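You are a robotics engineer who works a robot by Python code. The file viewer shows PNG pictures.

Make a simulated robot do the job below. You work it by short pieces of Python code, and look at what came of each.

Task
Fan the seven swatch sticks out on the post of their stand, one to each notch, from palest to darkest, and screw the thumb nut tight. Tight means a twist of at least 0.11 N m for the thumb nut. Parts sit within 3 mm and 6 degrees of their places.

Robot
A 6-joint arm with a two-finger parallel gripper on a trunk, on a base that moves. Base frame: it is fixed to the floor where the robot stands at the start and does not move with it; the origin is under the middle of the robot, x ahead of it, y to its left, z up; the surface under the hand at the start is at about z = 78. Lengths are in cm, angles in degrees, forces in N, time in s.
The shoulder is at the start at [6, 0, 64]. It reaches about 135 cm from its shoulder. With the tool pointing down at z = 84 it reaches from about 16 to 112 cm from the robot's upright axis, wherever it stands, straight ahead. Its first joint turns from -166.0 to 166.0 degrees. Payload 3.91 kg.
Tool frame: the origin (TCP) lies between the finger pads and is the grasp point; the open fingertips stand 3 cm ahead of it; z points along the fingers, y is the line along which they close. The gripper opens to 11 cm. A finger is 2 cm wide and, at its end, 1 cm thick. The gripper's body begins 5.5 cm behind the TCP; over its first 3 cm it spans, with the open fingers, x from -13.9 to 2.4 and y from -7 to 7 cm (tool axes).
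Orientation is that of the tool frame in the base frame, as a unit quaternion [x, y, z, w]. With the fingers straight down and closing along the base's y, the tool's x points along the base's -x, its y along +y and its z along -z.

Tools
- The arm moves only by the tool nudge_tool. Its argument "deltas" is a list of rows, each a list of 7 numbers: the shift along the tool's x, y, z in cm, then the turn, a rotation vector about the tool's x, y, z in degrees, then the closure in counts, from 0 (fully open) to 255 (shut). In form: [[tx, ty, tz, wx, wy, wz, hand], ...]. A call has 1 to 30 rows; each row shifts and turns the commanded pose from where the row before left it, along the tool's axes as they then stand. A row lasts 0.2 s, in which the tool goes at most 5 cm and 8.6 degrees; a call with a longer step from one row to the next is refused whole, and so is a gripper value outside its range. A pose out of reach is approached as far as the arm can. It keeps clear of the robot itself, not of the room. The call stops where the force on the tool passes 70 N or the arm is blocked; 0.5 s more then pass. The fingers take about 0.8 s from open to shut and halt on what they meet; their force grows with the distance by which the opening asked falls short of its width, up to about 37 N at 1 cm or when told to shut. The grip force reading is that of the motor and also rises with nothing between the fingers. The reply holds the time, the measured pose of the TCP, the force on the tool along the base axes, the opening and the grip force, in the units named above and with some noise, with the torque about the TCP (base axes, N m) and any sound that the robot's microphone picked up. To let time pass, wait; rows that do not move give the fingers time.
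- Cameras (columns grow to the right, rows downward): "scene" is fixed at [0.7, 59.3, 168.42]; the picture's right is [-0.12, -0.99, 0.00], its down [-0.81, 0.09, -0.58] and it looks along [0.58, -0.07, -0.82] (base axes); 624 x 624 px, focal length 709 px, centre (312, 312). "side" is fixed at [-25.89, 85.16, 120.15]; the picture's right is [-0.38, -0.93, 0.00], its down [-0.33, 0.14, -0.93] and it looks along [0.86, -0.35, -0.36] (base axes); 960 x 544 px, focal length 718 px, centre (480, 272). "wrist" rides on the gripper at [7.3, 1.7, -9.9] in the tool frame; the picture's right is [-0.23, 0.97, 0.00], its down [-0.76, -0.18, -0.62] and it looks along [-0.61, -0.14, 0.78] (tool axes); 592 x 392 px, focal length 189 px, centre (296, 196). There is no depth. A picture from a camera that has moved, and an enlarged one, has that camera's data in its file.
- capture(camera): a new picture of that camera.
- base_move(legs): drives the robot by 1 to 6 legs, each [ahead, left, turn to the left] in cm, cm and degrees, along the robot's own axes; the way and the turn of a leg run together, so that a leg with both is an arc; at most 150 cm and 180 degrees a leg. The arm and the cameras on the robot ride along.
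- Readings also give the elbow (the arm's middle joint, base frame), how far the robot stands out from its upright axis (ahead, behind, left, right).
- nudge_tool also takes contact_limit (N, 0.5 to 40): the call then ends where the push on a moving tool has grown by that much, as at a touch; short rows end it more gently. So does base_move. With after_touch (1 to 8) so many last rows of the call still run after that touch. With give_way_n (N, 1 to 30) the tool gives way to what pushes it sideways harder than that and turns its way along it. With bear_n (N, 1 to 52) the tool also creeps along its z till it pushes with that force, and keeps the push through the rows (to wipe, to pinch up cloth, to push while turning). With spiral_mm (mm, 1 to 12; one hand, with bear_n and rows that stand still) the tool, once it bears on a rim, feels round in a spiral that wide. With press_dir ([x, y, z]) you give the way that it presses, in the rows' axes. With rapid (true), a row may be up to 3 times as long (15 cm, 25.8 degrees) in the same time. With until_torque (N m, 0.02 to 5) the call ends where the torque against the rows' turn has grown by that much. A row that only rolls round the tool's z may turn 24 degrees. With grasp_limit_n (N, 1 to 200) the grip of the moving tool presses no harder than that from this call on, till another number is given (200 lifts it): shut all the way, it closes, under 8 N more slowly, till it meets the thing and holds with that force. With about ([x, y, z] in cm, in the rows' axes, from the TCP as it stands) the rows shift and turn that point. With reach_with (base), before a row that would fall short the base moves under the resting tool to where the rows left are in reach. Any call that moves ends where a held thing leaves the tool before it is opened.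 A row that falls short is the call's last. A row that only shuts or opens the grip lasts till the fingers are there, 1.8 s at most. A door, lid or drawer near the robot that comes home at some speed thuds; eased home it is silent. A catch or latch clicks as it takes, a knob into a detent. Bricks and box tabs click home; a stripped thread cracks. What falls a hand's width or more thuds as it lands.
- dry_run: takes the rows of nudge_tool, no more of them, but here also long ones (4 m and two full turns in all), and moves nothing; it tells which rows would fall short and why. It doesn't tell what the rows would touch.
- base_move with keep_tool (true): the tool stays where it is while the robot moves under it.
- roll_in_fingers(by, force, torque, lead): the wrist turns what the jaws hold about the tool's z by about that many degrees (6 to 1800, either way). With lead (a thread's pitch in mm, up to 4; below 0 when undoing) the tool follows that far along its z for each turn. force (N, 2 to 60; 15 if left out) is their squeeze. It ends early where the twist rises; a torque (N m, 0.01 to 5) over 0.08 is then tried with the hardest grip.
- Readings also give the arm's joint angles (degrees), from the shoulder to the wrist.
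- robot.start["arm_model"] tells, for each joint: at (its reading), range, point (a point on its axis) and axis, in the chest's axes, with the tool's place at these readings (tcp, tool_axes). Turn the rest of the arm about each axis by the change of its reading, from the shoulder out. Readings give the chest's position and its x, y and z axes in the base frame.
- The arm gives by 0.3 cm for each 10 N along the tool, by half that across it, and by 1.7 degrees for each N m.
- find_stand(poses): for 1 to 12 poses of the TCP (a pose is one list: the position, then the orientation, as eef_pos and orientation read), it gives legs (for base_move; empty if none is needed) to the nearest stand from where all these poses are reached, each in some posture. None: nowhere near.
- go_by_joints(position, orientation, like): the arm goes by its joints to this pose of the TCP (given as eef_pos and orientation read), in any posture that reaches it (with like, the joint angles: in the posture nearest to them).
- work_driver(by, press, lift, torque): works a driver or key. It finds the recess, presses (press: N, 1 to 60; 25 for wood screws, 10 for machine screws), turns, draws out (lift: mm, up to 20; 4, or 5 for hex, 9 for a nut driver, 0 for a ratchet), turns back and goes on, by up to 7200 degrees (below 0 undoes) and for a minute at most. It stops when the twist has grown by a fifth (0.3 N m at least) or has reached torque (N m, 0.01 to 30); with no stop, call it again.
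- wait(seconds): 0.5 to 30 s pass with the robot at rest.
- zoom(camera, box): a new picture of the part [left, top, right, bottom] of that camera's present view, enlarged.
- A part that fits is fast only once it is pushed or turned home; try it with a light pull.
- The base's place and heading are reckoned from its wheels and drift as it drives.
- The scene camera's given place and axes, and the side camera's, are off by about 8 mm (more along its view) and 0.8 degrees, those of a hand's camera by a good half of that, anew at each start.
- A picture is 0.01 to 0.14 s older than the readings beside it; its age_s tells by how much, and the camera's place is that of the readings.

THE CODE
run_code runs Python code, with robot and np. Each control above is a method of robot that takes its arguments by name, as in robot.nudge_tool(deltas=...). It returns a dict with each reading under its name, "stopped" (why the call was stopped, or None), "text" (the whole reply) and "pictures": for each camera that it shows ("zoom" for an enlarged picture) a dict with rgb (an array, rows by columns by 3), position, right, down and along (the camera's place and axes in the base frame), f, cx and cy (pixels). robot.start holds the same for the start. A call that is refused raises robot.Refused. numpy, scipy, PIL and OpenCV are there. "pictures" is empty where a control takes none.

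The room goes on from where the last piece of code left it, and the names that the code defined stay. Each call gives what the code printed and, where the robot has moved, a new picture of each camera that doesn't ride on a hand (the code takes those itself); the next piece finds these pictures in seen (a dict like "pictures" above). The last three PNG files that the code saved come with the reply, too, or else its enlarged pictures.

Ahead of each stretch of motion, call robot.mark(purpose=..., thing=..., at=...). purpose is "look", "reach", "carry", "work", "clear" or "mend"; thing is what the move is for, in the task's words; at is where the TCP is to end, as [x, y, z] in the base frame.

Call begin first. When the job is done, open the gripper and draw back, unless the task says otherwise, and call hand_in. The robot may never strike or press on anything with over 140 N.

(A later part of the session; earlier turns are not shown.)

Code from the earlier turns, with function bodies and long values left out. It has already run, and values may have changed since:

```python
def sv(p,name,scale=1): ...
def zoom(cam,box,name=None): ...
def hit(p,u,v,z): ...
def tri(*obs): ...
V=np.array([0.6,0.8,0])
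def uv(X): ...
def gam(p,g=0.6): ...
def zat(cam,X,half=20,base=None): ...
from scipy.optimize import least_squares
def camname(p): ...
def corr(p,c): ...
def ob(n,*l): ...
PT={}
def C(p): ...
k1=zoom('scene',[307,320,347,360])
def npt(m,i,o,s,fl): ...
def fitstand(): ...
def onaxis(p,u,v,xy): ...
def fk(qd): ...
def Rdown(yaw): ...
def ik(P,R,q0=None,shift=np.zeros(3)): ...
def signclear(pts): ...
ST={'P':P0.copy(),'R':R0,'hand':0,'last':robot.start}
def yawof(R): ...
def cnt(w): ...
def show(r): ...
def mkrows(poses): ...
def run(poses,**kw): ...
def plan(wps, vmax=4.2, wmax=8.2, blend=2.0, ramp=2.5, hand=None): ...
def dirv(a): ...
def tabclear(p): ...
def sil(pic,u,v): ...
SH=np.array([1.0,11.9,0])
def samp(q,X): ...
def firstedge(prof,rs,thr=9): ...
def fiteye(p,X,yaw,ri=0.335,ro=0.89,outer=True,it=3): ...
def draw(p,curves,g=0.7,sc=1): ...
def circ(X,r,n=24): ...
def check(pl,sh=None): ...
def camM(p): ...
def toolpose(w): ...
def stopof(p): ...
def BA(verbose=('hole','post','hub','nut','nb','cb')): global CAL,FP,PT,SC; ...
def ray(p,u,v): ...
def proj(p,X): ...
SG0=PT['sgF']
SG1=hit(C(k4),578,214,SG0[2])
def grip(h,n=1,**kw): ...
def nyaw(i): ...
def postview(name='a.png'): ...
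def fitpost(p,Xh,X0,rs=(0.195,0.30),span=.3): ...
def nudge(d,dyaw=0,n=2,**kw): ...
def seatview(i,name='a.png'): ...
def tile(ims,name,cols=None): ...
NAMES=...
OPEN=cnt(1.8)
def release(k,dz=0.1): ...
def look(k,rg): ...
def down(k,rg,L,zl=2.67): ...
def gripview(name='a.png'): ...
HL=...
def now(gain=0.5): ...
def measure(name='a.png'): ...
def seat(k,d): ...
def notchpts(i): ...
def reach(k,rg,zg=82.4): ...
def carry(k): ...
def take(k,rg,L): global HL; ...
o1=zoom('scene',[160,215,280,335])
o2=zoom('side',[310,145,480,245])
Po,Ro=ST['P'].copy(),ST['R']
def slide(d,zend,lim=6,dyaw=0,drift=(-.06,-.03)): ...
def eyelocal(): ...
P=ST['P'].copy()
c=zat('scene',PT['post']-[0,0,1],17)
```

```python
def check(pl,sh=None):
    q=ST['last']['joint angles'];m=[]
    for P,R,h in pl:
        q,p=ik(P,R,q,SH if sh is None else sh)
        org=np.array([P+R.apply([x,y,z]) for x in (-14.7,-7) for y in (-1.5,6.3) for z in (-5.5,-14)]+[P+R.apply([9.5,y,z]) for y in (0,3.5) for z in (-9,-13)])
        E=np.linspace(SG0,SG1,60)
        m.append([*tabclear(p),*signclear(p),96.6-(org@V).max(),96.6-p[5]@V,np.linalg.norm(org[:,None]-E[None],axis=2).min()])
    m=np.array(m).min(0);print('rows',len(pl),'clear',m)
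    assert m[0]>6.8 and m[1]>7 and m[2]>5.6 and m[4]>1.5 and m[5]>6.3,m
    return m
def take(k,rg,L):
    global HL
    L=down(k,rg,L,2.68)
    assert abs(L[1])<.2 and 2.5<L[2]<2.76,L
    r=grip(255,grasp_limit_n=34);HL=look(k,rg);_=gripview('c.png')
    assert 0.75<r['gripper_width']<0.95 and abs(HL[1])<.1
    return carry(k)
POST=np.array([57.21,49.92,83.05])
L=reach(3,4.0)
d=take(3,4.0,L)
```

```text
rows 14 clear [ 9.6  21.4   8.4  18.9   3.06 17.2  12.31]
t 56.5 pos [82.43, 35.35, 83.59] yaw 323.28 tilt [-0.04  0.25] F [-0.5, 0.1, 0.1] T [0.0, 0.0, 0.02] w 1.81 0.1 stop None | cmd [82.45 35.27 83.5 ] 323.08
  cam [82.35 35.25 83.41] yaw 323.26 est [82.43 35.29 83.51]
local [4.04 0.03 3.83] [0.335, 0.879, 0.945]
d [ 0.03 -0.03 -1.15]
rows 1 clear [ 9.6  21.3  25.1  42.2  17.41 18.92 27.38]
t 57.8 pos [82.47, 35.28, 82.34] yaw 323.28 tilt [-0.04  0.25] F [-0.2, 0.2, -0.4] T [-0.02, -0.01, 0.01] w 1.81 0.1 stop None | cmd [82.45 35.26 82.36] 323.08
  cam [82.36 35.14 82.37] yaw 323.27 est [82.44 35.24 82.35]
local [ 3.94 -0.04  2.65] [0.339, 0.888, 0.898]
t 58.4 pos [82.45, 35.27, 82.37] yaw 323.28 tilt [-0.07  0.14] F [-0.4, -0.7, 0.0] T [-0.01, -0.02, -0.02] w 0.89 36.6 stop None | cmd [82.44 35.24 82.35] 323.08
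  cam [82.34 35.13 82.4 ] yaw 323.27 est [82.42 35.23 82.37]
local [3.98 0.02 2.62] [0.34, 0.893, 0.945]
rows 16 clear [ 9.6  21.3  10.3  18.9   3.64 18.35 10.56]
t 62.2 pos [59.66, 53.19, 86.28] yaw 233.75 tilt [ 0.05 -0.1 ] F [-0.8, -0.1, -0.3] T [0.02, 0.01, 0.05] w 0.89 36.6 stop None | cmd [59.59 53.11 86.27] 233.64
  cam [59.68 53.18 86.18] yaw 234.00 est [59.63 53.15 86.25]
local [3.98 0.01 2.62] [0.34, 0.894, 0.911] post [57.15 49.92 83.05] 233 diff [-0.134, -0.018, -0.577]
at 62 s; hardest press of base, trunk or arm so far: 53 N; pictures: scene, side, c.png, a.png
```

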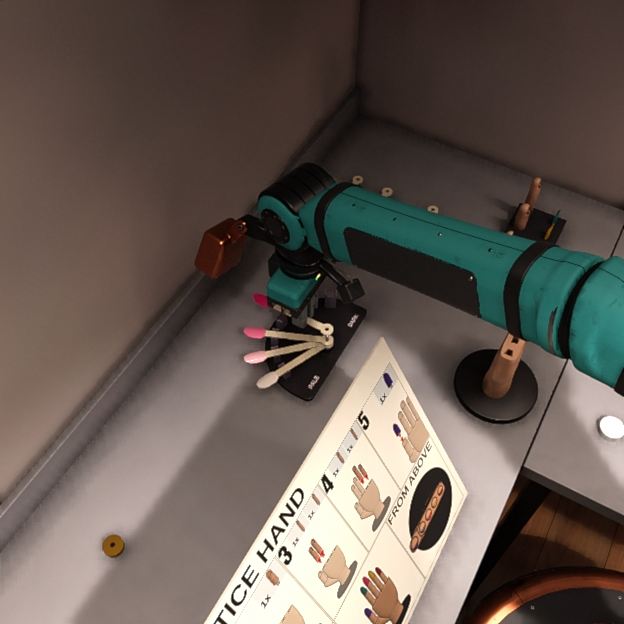

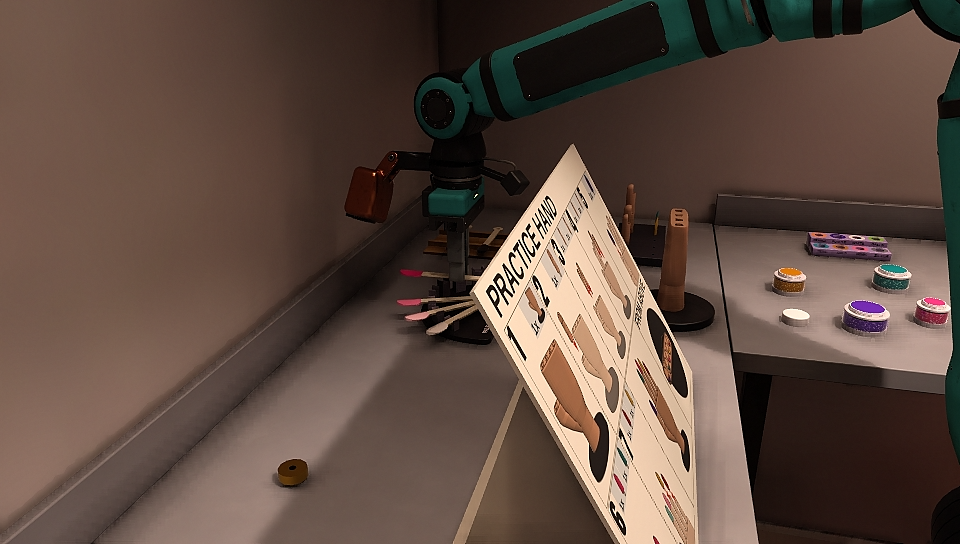

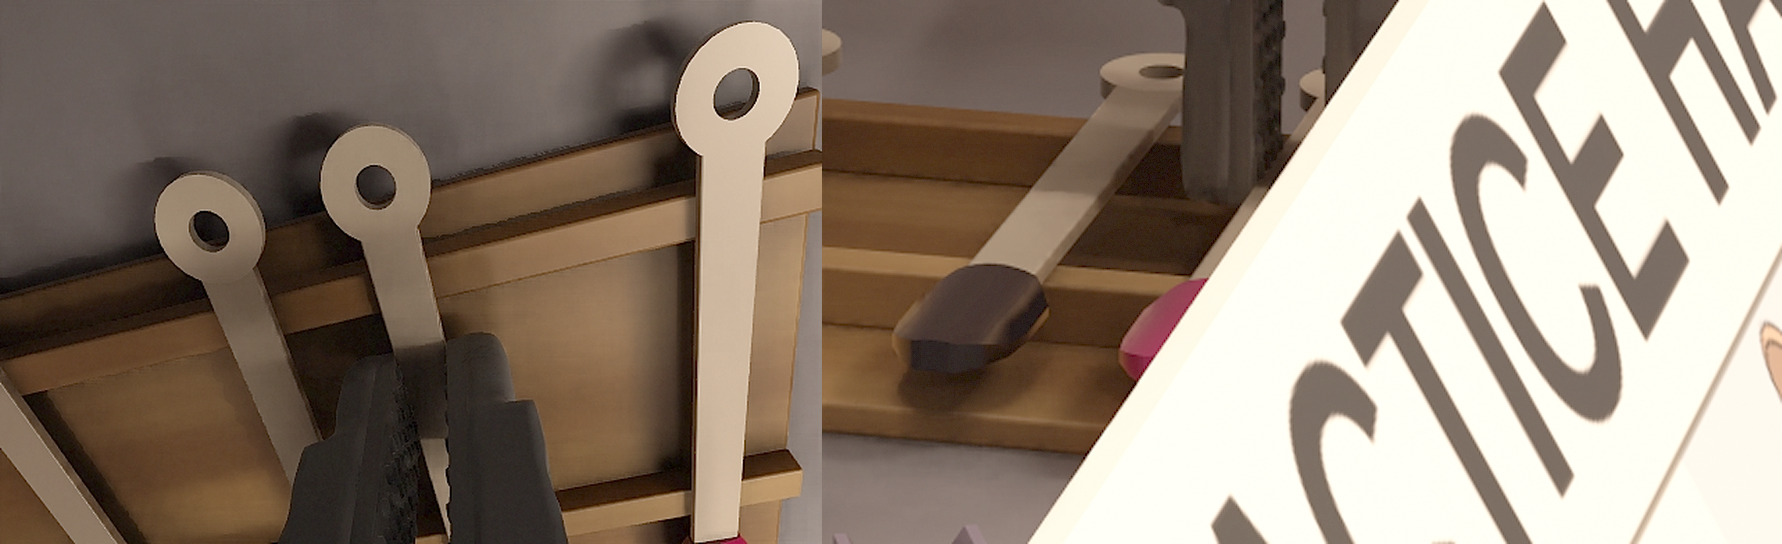

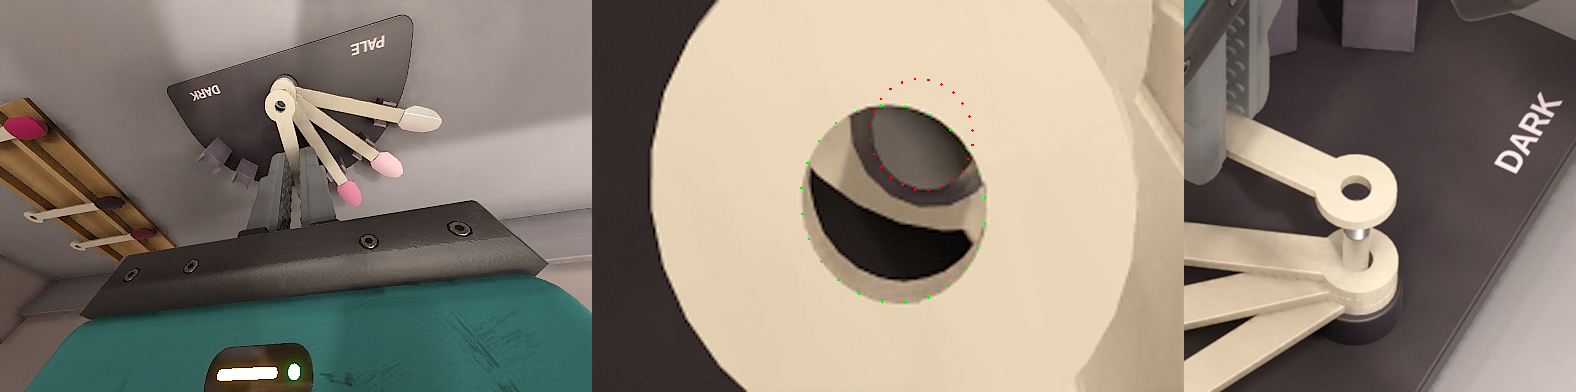

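```python
PS=hit(C(k1),313,186,83.05)
def measure(name='a.png'):
    P,R=now();Xh=P+R.apply(HL)
    a=zat('wrist',Xh,30,C(ST['w']));X,px,inf=fiteye(a,Xh,yawof(R))
    b=zat('wrist',Xh,12,C(ST['w']));c=zat('scene',PS,22)
    Xp,pp,s=fitpost(b,X,POST+(P-ST['P']),rs=(.195,.29));d1=Xp-X
    Xs,_,inf2=fiteye(c,PS-d1,yawof(R));d2=PS-Xs
    A=np.zeros((3,3));bb=np.zeros(3)
    for dd,v in ((d1,X-C(a)['position']),(d2,Xs-C(c)['position'])):
        v=v/np.linalg.norm(v);M=np.eye(3)-np.outer(v,v);A+=M;bb+=M@dd
    d=np.linalg.solve(A,bb)
    print('local',R.inv().apply(X-P),inf.tolist(),inf2.tolist(),round(s),'wrist',d1,'scene',d2,'both',np.round(d,3).tolist())
    tile([gam(ST['w'],.6),draw(b,[(circ(X,inf[0]),'lime'),(circ(Xp,.195),'red')]),draw(c,[(circ(Xs,.34),'lime'),(circ(Xs,.89),'lime')]).resize((392,392))],name)
    return d if np.linalg.norm(d-d1)<.25 else d1
def slide(d,zend,lim=8):
    P=ST['P']+[d[0],d[1],0];R=ST['R'];z0=P[2]
    zs=[z0-.02,z0-.1]+list(np.linspace(z0-.1,zend+.08,int(np.ceil((z0-zend-.18)/0.16))+1)[1:])+[zend]
    pl=[(np.array([P[0],P[1],z]),R,ST['hand']) for z in zs];check(pl[-1:])
    return run(pl,contact_limit=lim)
def seat(k,d):
    for it in range(2):
        if np.hypot(*d[:2])<0.06: break
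        nudge([d[0],d[1],min(0,(d[2]+0.38)*0.7)]);d=measure('b.png')
    assert np.hypot(*d[:2])<0.1,d
    zend=ST['P'][2]+d[2]-(83.05-(79.99+0.311*(k+1)))+max(0,2.69-HL[2])+0.1
    r=slide(d,zend);now();seatview(k);return r
d=measure();r=seat(3,d)
```

```text
local [3.98 0.01 2.62] [0.34, 0.894, 0.919] [0.339, 0.9, 0.953] 233 wrist [-0.13 -0.02 -0.58] scene [-0.13 -0.03 -0.58] both [-0.141, -0.025, -0.56]
t 62.8 pos [59.63, 53.22, 86.11] yaw 233.75 tilt [ 0.05 -0.1 ] F [0.9, -0.1, 0.4] T [-0.01, 0.01, 0.05] w 0.89 36.9 stop None | cmd [59.49 53.13 86.13] 233.64
  cam [59.55 53.29 86.14] yaw 234.04 est [59.54 53.19 86.13]
local [3.98 0.01 2.62] [0.341, 0.894, 0.968] [0.34, 0.9, 0.953] 306 wrist [-0.03 -0.03 -0.45] scene [-0.04 -0.04 -0.45] both [-0.035, -0.035, -0.454]
rows 1 clear [13.1  24.3   9.1  18.9   3.66 18.37 11.9 ]
t 66.2 pos [59.58, 53.04, 84.24] yaw 233.75 tilt [ 0.15 -0.05] F [1.7, 3.1, 1.6] T [0.04, -0.04, -0.01] w 0.89 36.8 stop None | cmd [59.51 53.15 84.03] 233.64
  cam [59.42 53.12 84.25] yaw 234.00 est [59.51 53.11 84.14]
at 66 s; hardest press of base, trunk or arm so far: 53 N; pictures: scene, side, b.png, a.png
```

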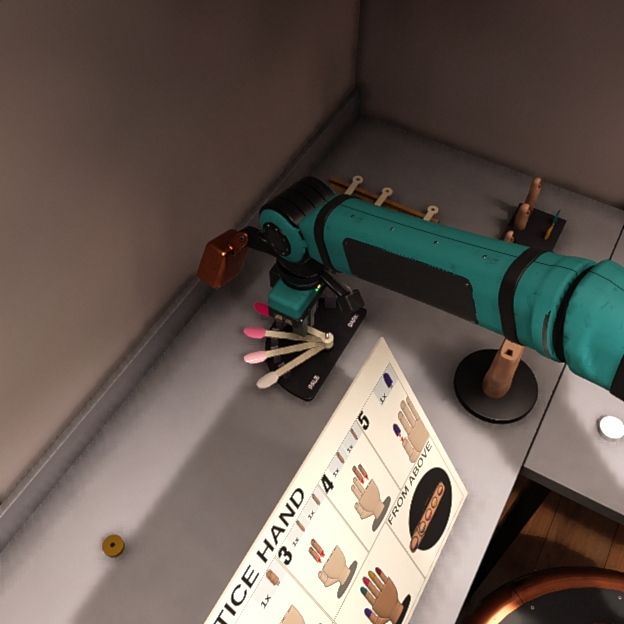

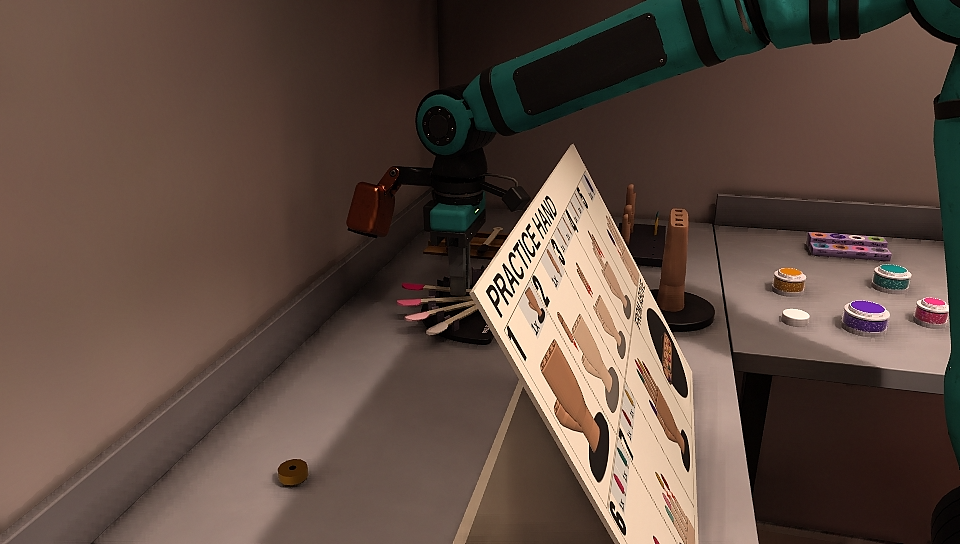

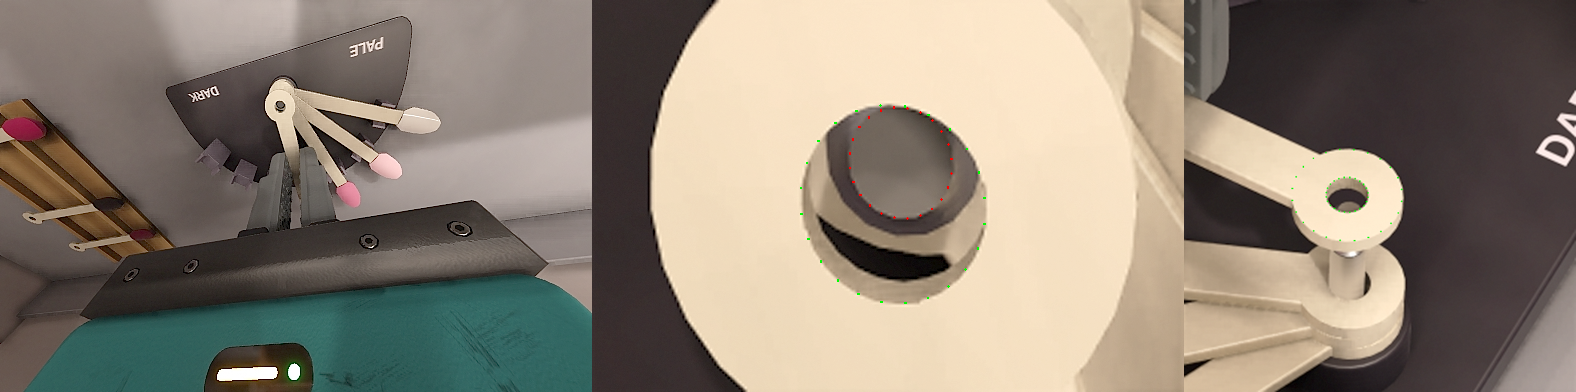

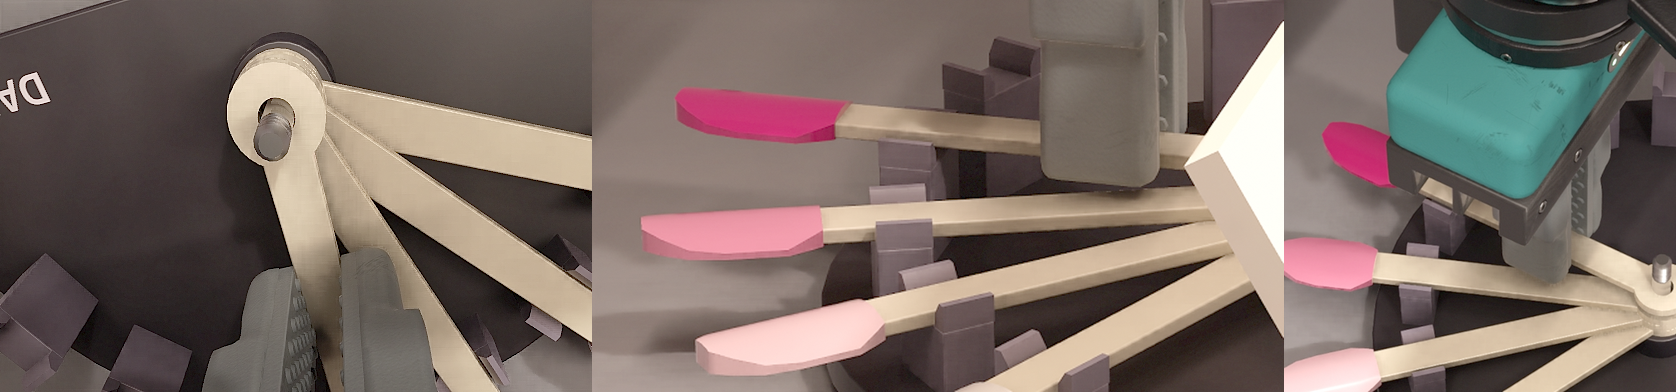

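```python
def notchview(k,name='a.png'):
    O,e,t=notchpts(k)
    s1=zat('scene',O+7.6*e,20);s2=zat('side',O+7.6*e,14)
    ideal=np.array([O+e*r_+t*s_*.45+[0,0,.31] for r_ in np.arange(5,9.1,.25) for s_ in (1,-1)])
    tile([draw(s1,[(ideal,'lime')],.5),draw(s2,[(ideal,'lime')],.5)],name)
notchview(3)
a=zoom('wrist',[250,160,340,240]);sv({'rgb':gam(a,.6)},'b.png',2)
```

```text
at 66 s; hardest press of base, trunk or arm so far: 53 N; pictures: a.png, b.png
```

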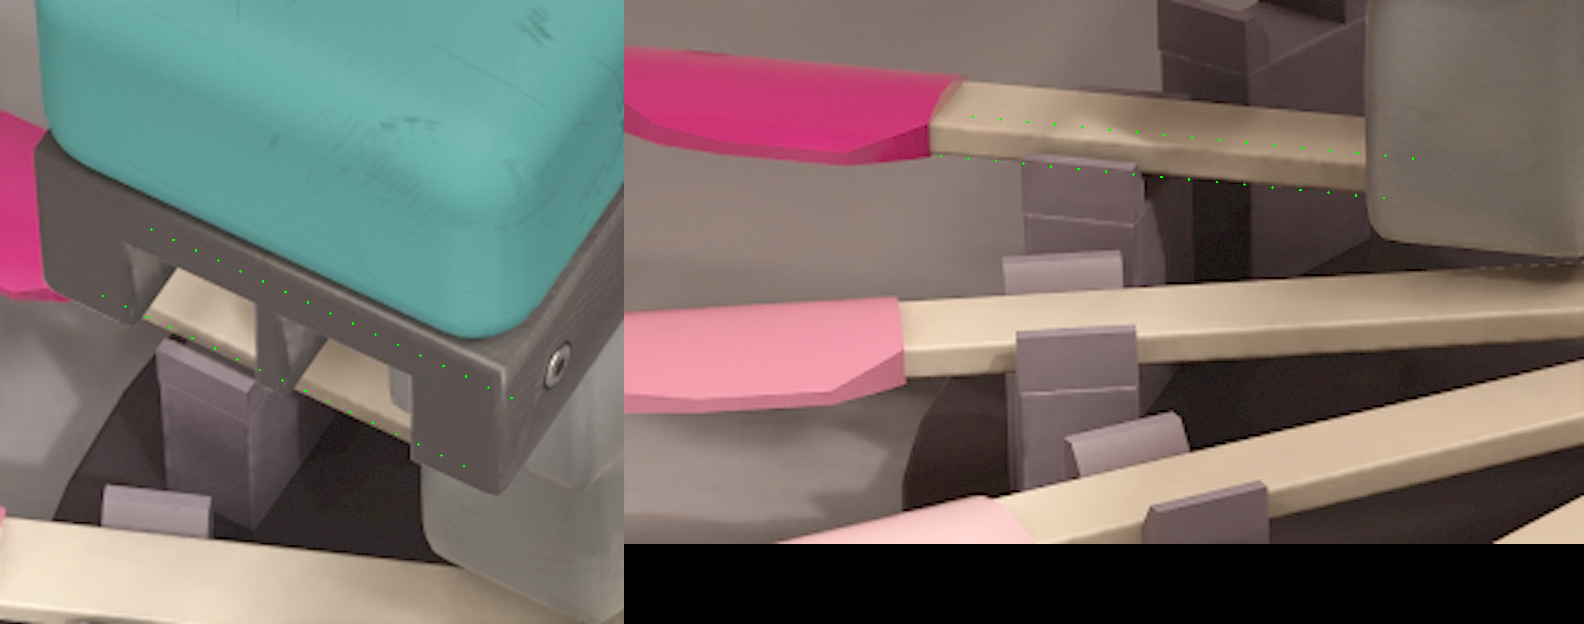

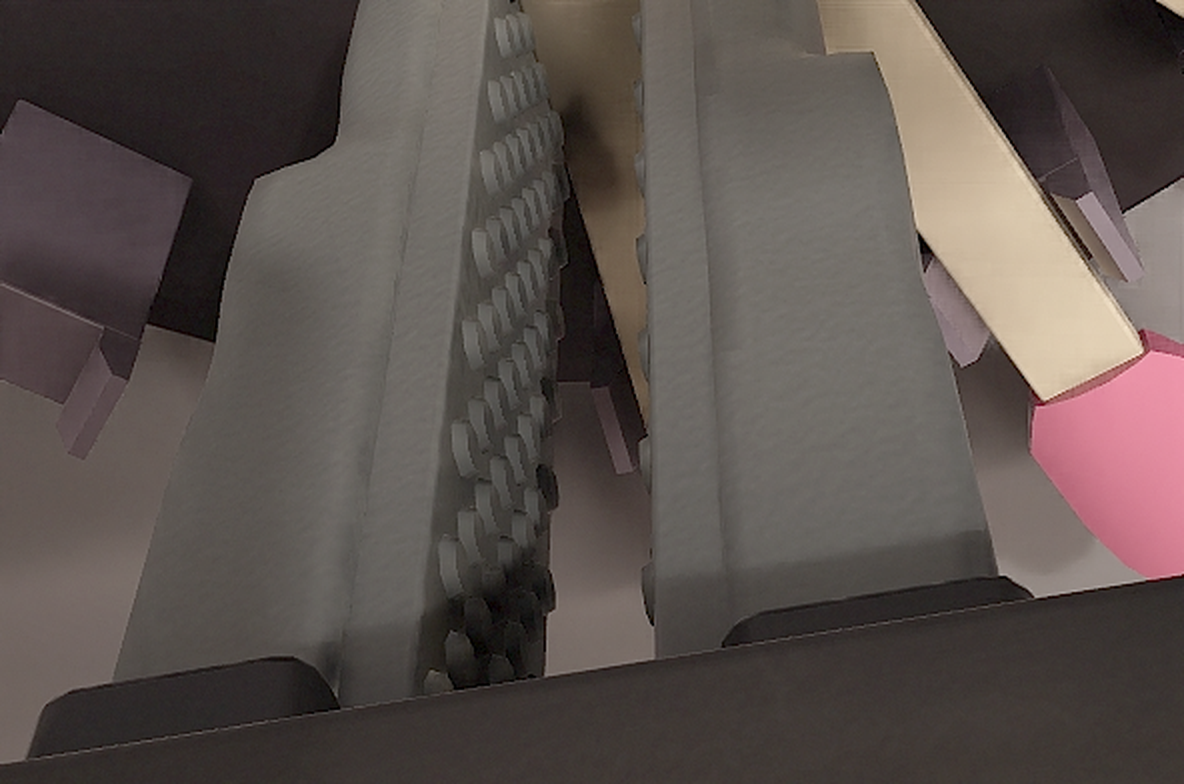

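```python
def release(k,d=(0,0,0)):
    P=ST['P']+d
    robot.mark(purpose='clear',thing=NAMES[k],at=[float(x) for x in P])
    return run(([(ST['P']+np.array(d)*.6,ST['R'],255),(P,ST['R'],255)] if np.any(d) else [])+[(P,ST['R'],OPEN)])
r=release(3,(.03,.05,-.1));now();notchview(3,'b.png')
L=reach(4,4.0)
sv({'rgb':gam(zoom('scene',[235,260,385,410]),.7)},'c.png');_=gripview()
```

```text
t 67.0 pos [59.44, 53.14, 84.04] yaw 233.49 tilt [ 0.21 -0.15] F [-0.7, -0.1, 0.7] T [0.0, 0.0, -0.02] w 1.74 0.0 stop None | cmd [59.54 53.16 84.04] 233.64
  cam [59.54 53.15 84.06] yaw 233.51 est [59.51 53.15 84.04]
rows 16 clear [10.2  23.1   9.4  18.9   3.66 18.37 10.57]
t 70.7 pos [79.03, 30.67, 83.48] yaw 323.17 tilt [-0.33 -0.25] F [0.6, -0.3, -1.1] T [0.02, 0.0, 0.0] w 1.74 0.1 stop None | cmd [78.99 30.65 83.5 ] 323.08
  cam [78.97 30.72 83.55] yaw 323.26 est [79.   30.67 83.5 ]
local [4.02 0.08 3.81] [0.339, 0.891, 0.961]
at 71 s; hardest press of base, trunk or arm so far: 53 N; pictures: scene, side, b.png, c.png, a.png
```

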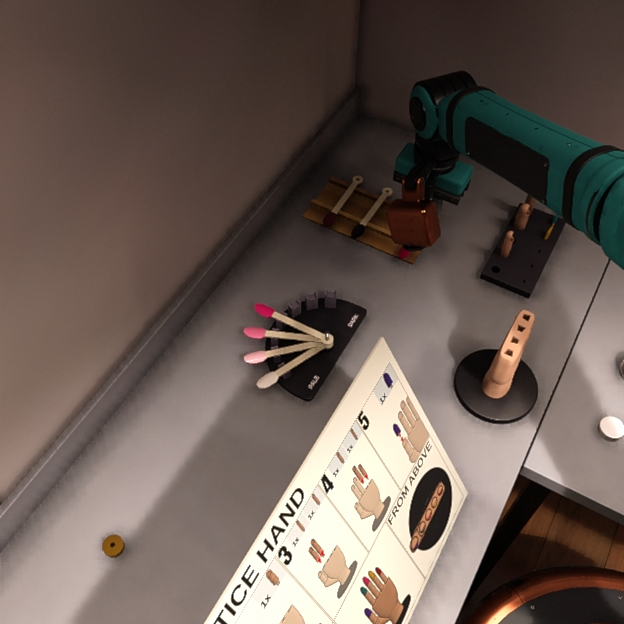

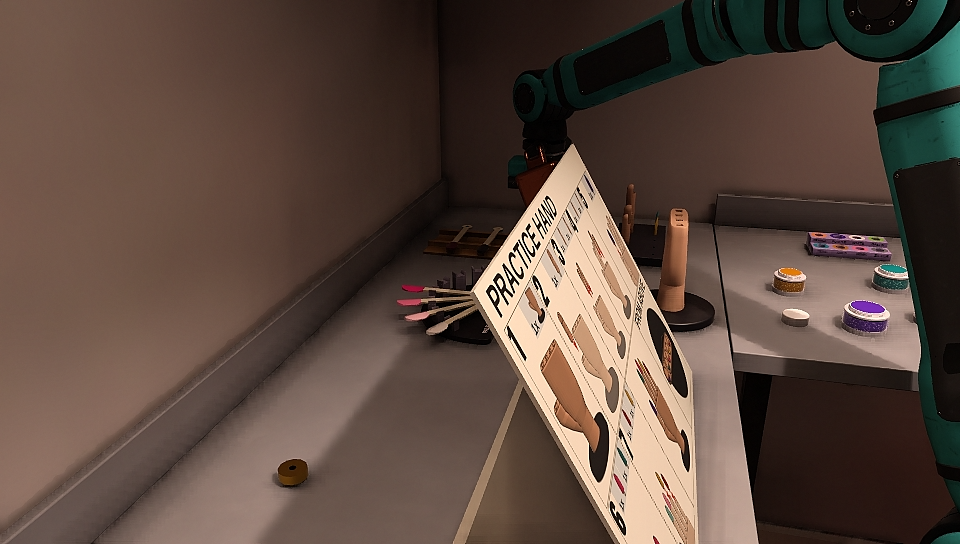

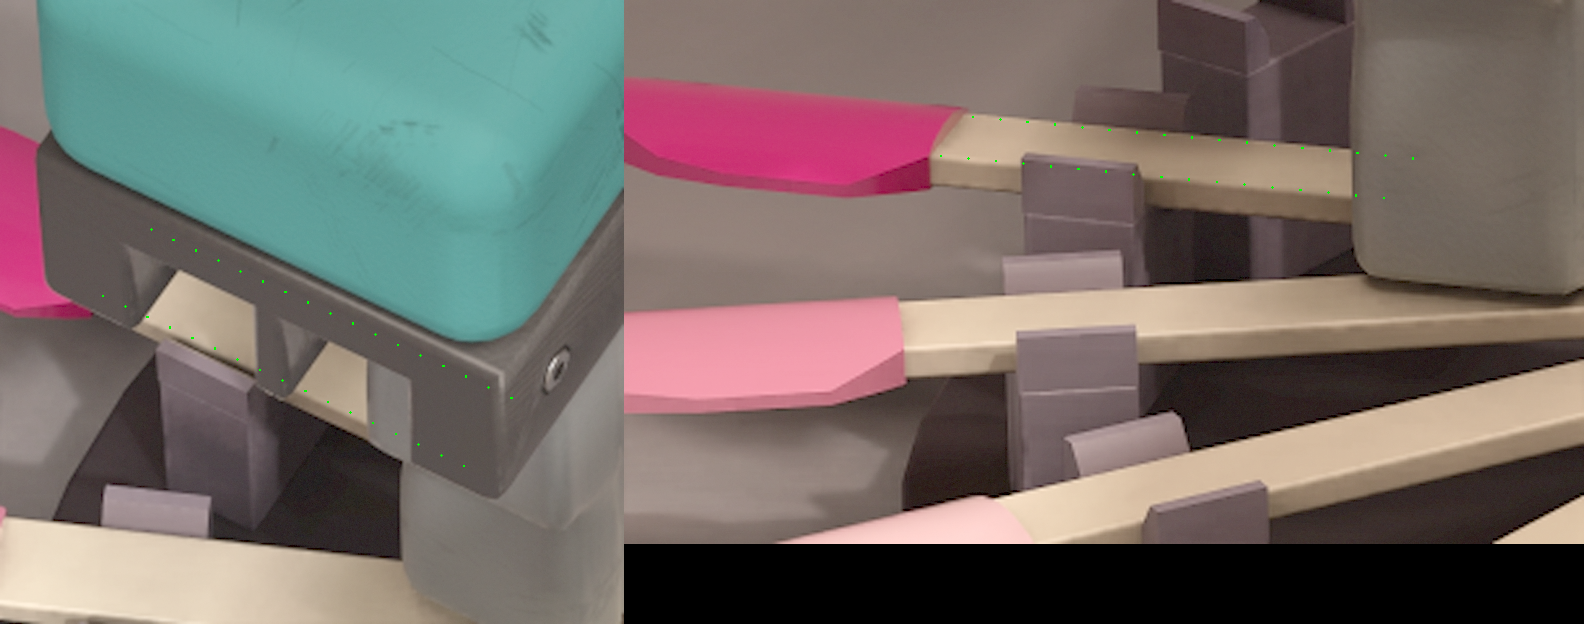

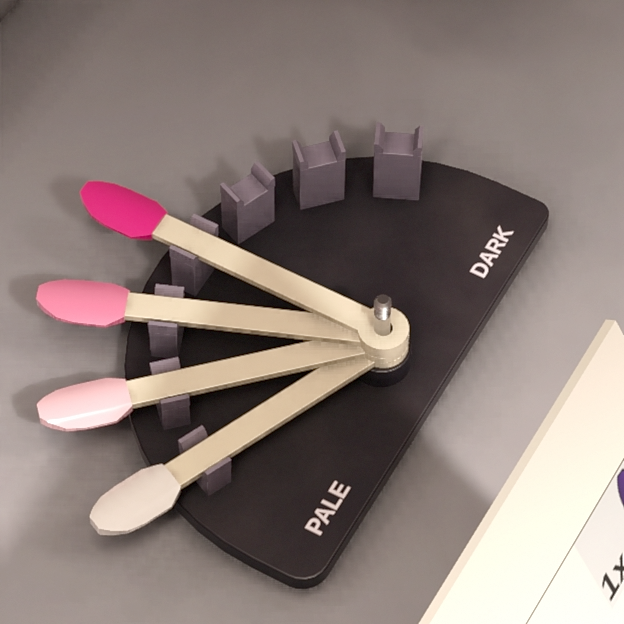

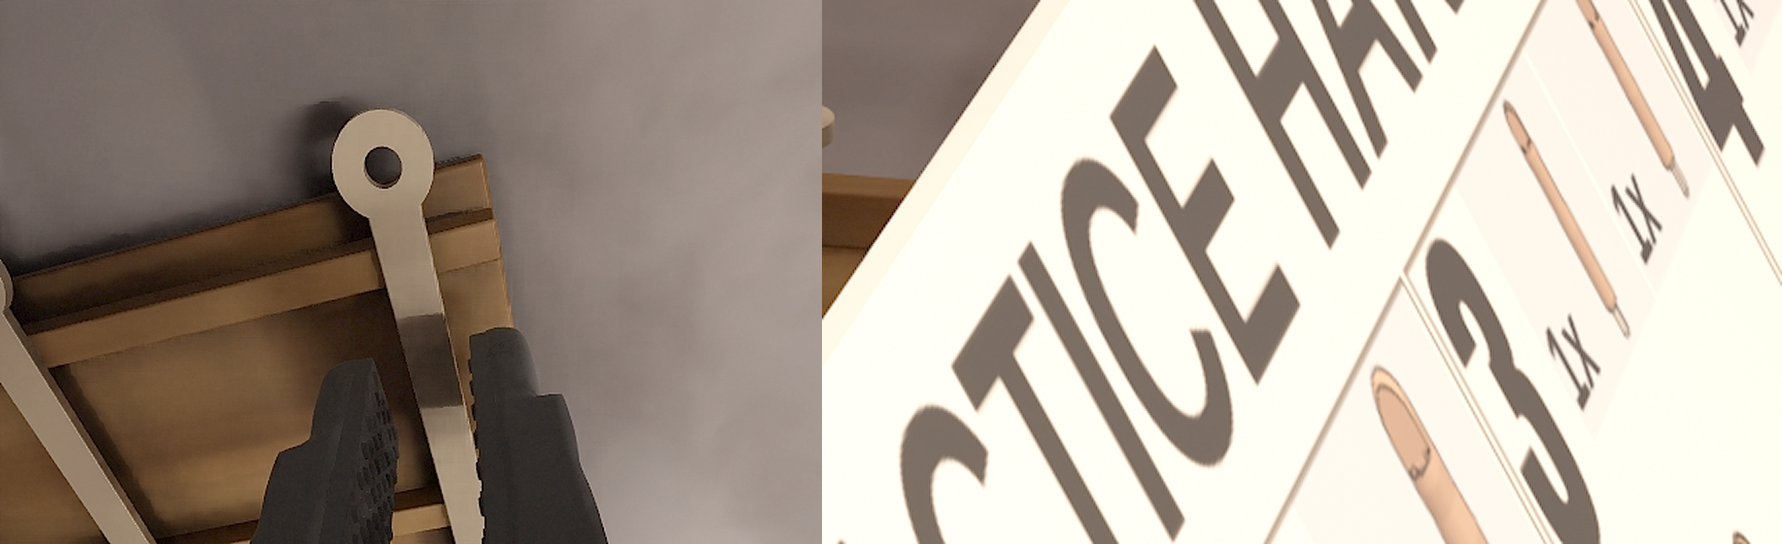

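```python
POST=np.array([57.18,49.92,83.05])
d=take(4,4.0,L)
r=seat(4,d);notchview(4,'c.png')
```

```text
d [-0.02 -0.06 -1.13]
rows 1 clear [10.2  23.   26.9  40.4  23.21 24.73 26.04]
t 72.0 pos [78.93, 30.58, 82.45] yaw 323.17 tilt [-0.33 -0.25] F [0.5, 0.3, -0.6] T [-0.03, -0.02, -0.04] w 1.74 0.2 stop None | cmd [78.98 30.61 82.37] 323.08
  cam [79.07 30.56 82.42] yaw 323.13 est [78.98 30.59 82.41]
local [ 3.9  -0.04  2.7 ] [0.339, 0.89, 0.89]
t 72.5 pos [78.95, 30.41, 82.38] yaw 323.06 tilt [0.   0.36] F [0.4, -0.7, 0.4] T [-0.03, 0.01, 0.02] w 0.91 37.5 stop None | cmd [78.98 30.59 82.41] 323.08
  cam [78.97 30.46 82.23] yaw 323.13 est [78.97 30.51 82.36]
local [3.87 0.02 2.65] [0.335, 0.878, 0.85]
rows 19 clear [10.2  23.1  11.   19.4   2.78 18.76 10.11]
t 76.9 pos [60.47, 51.97, 86.19] yaw 211.58 tilt [0. 0.] F [-0.1, 0.5, -0.3] T [0.0, 0.0, 0.01] w 0.91 36.7 stop None | cmd [60.49 51.92 86.3 ] 211.52
  cam [60.53 52.14 86.14] yaw 211.67 est [60.49 51.98 86.23]
local [3.87 0.01 2.65] [0.34, 0.894, 0.96] [0.339, 0.9, 0.898] 332 wrist [ 0.06 -0.02 -0.53] scene [ 0.07 -0.01 -0.53] both [0.062, -0.012, -0.518]
t 77.5 pos [60.45, 52.0, 86.04] yaw 211.58 tilt [0. 0.] F [-0.4, 0.6, -0.1] T [0.0, -0.03, 0.01] w 0.91 37.2 stop None | cmd [60.56 51.97 86.14] 211.52
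  cam [60.52 52.03 86.04] yaw 211.71 est [60.52 51.99 86.09]
local [3.87 0.01 2.65] [0.34, 0.894, 0.968] [0.34, 0.901, 0.921] 342 wrist [-0.02 -0.02 -0.39] scene [-0.03 -0.03 -0.39] both [-0.014, -0.029, -0.41]
rows 1 clear [13.   24.4  10.   19.4   2.74 18.73 11.82]
t 80.7 pos [60.68, 51.98, 84.86] yaw 211.43 tilt [-0.44 -0.12] F [-1.6, 1.2, 0.2] T [0.04, 0.0, -0.04] w 0.91 36.7 stop stopped in row 13: the force on the tool changed by as much as was asked; the commanded pose now lies on the row's line, as far along as the tool got | cmd [60.68 51.98 84.86] 211.43
  cam [60.51 52.01 84.8 ] yaw 211.48 est [60.65 51.99 84.85]
at 81 s; hardest press of base, trunk or arm so far: 53 N; pictures: scene, side, b.png, a.png, c.png
```

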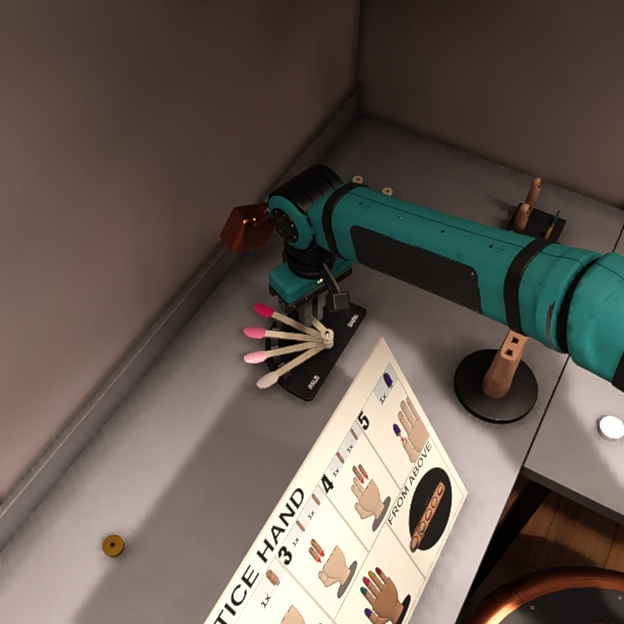

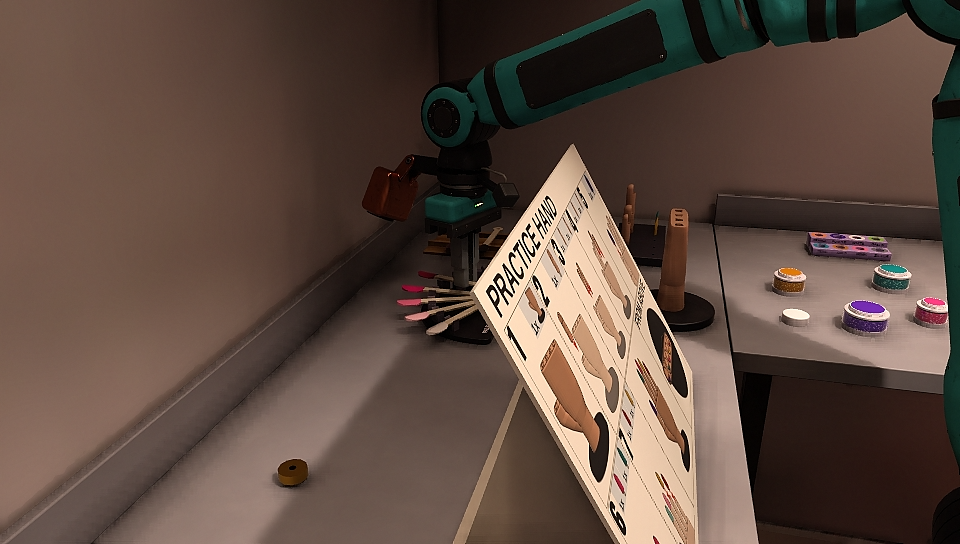

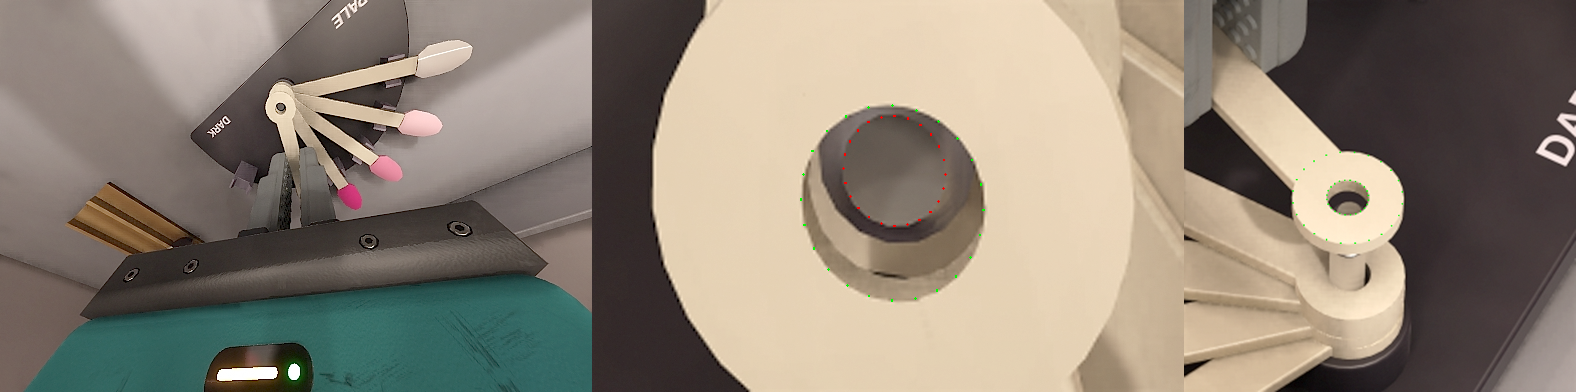

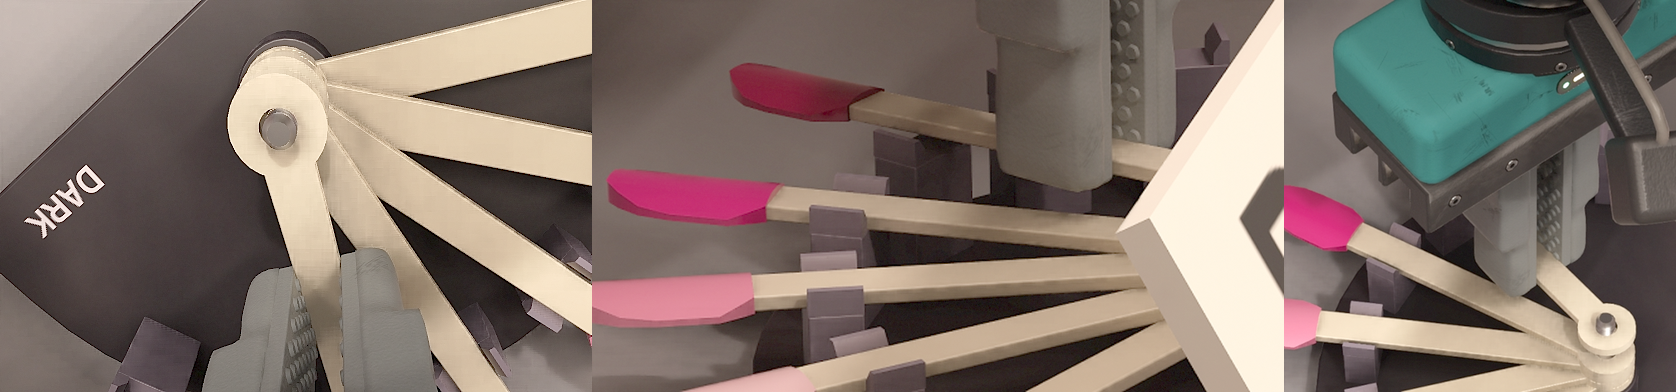

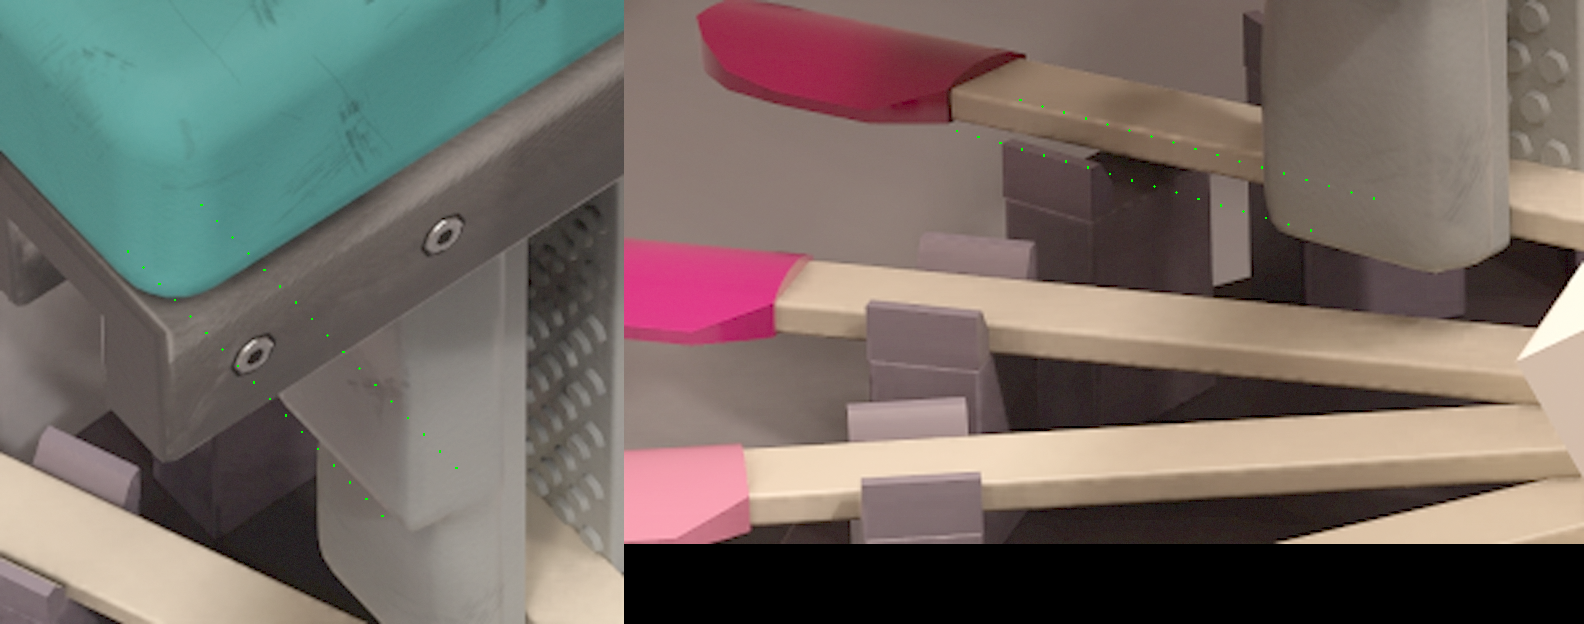

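```python
def onpost(name='a.png'):
    P,R=now();Xh=P+R.apply(HL)
    a=zat('wrist',Xh,24,C(ST['w']));c=zat('scene',PS-[0,0,.5],18)
    def outer(p,X,yaw):
        q=C(p);X=X.copy()
        for _ in range(3):
            E=[]
            for an in np.arange(0,360,4):
                if abs((an-yaw)%360-180)<42:continue
                rs=np.arange(.68,1.15,.004);r_=firstedge(samp(q,X+rs[:,None]*dirv(an))*2.5-300,rs)
                if r_ is not None:E.append((X+r_*dirv(an))[:2])
            E=np.array(E);s=least_squares(lambda m:np.hypot(*(E-m[:2]).T)-m[2],[X[0],X[1],.9],loss='cauchy',f_scale=.008);X[:2]=s.x[:2]
        return X,s.x[2]
    X,ro=outer(a,Xh,yawof(R));o=C(a)['position'];X=o+(X-o)*.8937/ro
    Xs,rs_=outer(c,PS-[0,0,.55],yawof(R))
    Xp,pp,s=fitpost(a,None,X+[0,0,.55],rs=(.195,.29),span=.15)
    print('eye local',R.inv().apply(X-P),'wrist post-eye',Xp-X,'scene',PS-Xs,rs_)
    tile([draw(a,[(circ(X,.8937),'lime'),(circ(X,.34),'lime'),(circ(Xp,.195),'red')],1.2,2),draw(c,[(circ(Xs,rs_),'lime')],1.0)],name)
onpost()
```

```text
eye local [ 3.83 -0.01  2.53] wrist post-eye [-0.05  0.06  0.55] scene [-0.05  0.04  0.55] 0.8902898636148292
at 81 s; hardest press of base, trunk or arm so far: 53 N; pictures: a.png
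```

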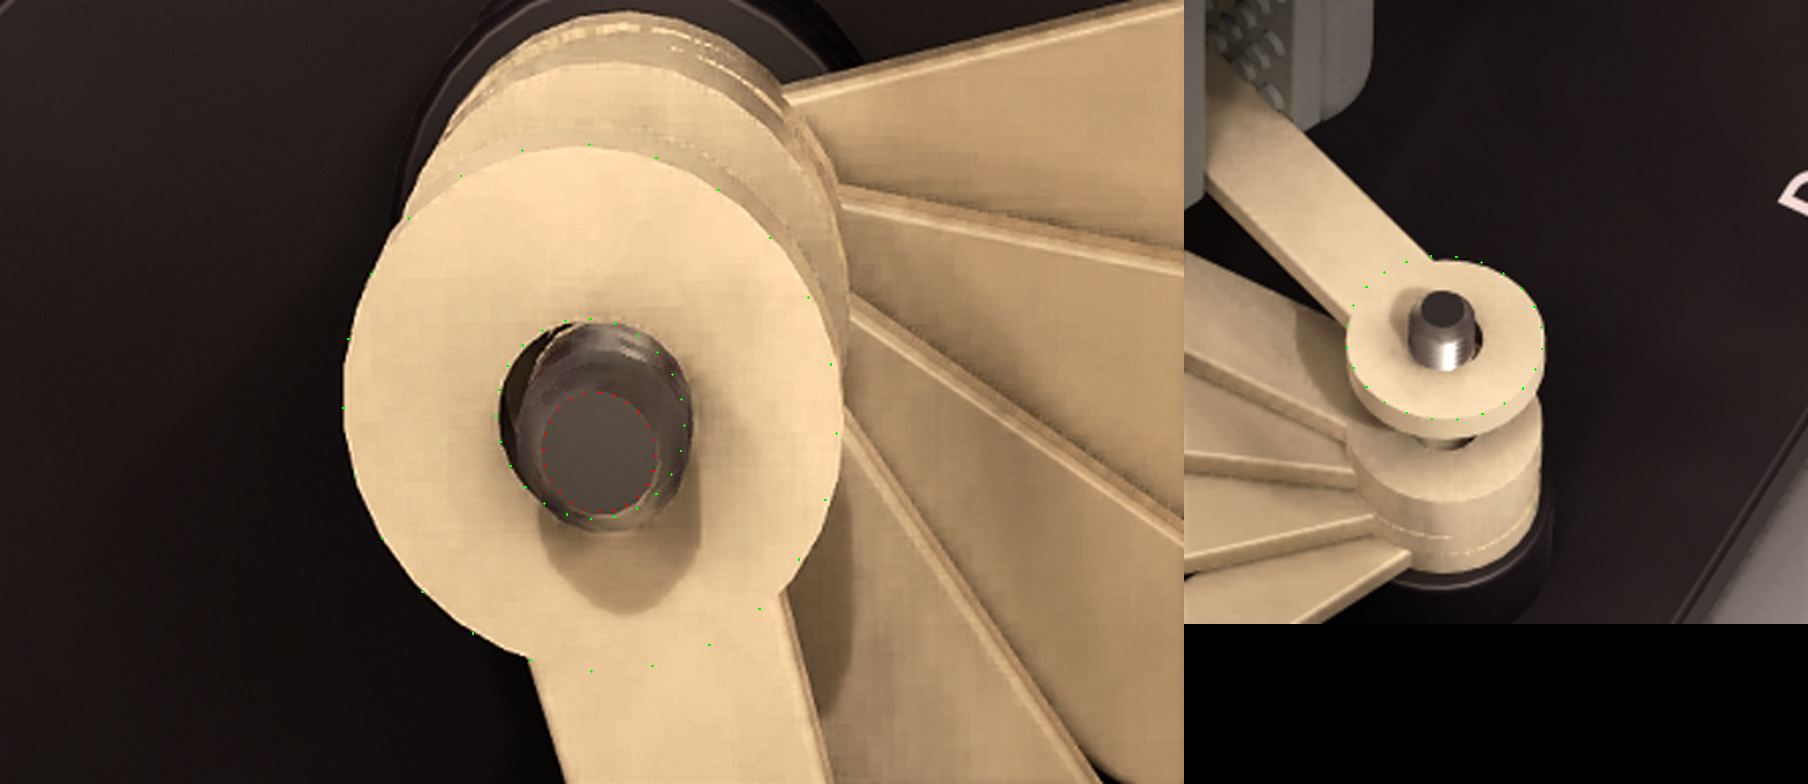

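```python
ST['P']=np.array([60.6,51.99,84.85]);P=ST['P'].copy()
r=run([(P+[-.07,.06,-z],ST['R'],255) for z in (0,.03,.12,.22,.32,.42,.5)],contact_limit=8);now();_=seatview(4);notchview(4,'b.png')
```

```text
t 82.4 pos [60.52, 52.05, 84.37] yaw 211.32 tilt [-0.17  0.19] F [0.0, -0.2, 0.4] T [-0.02, 0.02, 0.02] w 0.91 36.9 stop None | cmd [60.53 52.05 84.35] 211.43
  cam [60.44 51.94 84.36] yaw 211.45 est [60.51 52.03 84.36]
at 82 s; hardest press of base, trunk or arm so far: 53 N; pictures: scene, side, a.png, b.png
```

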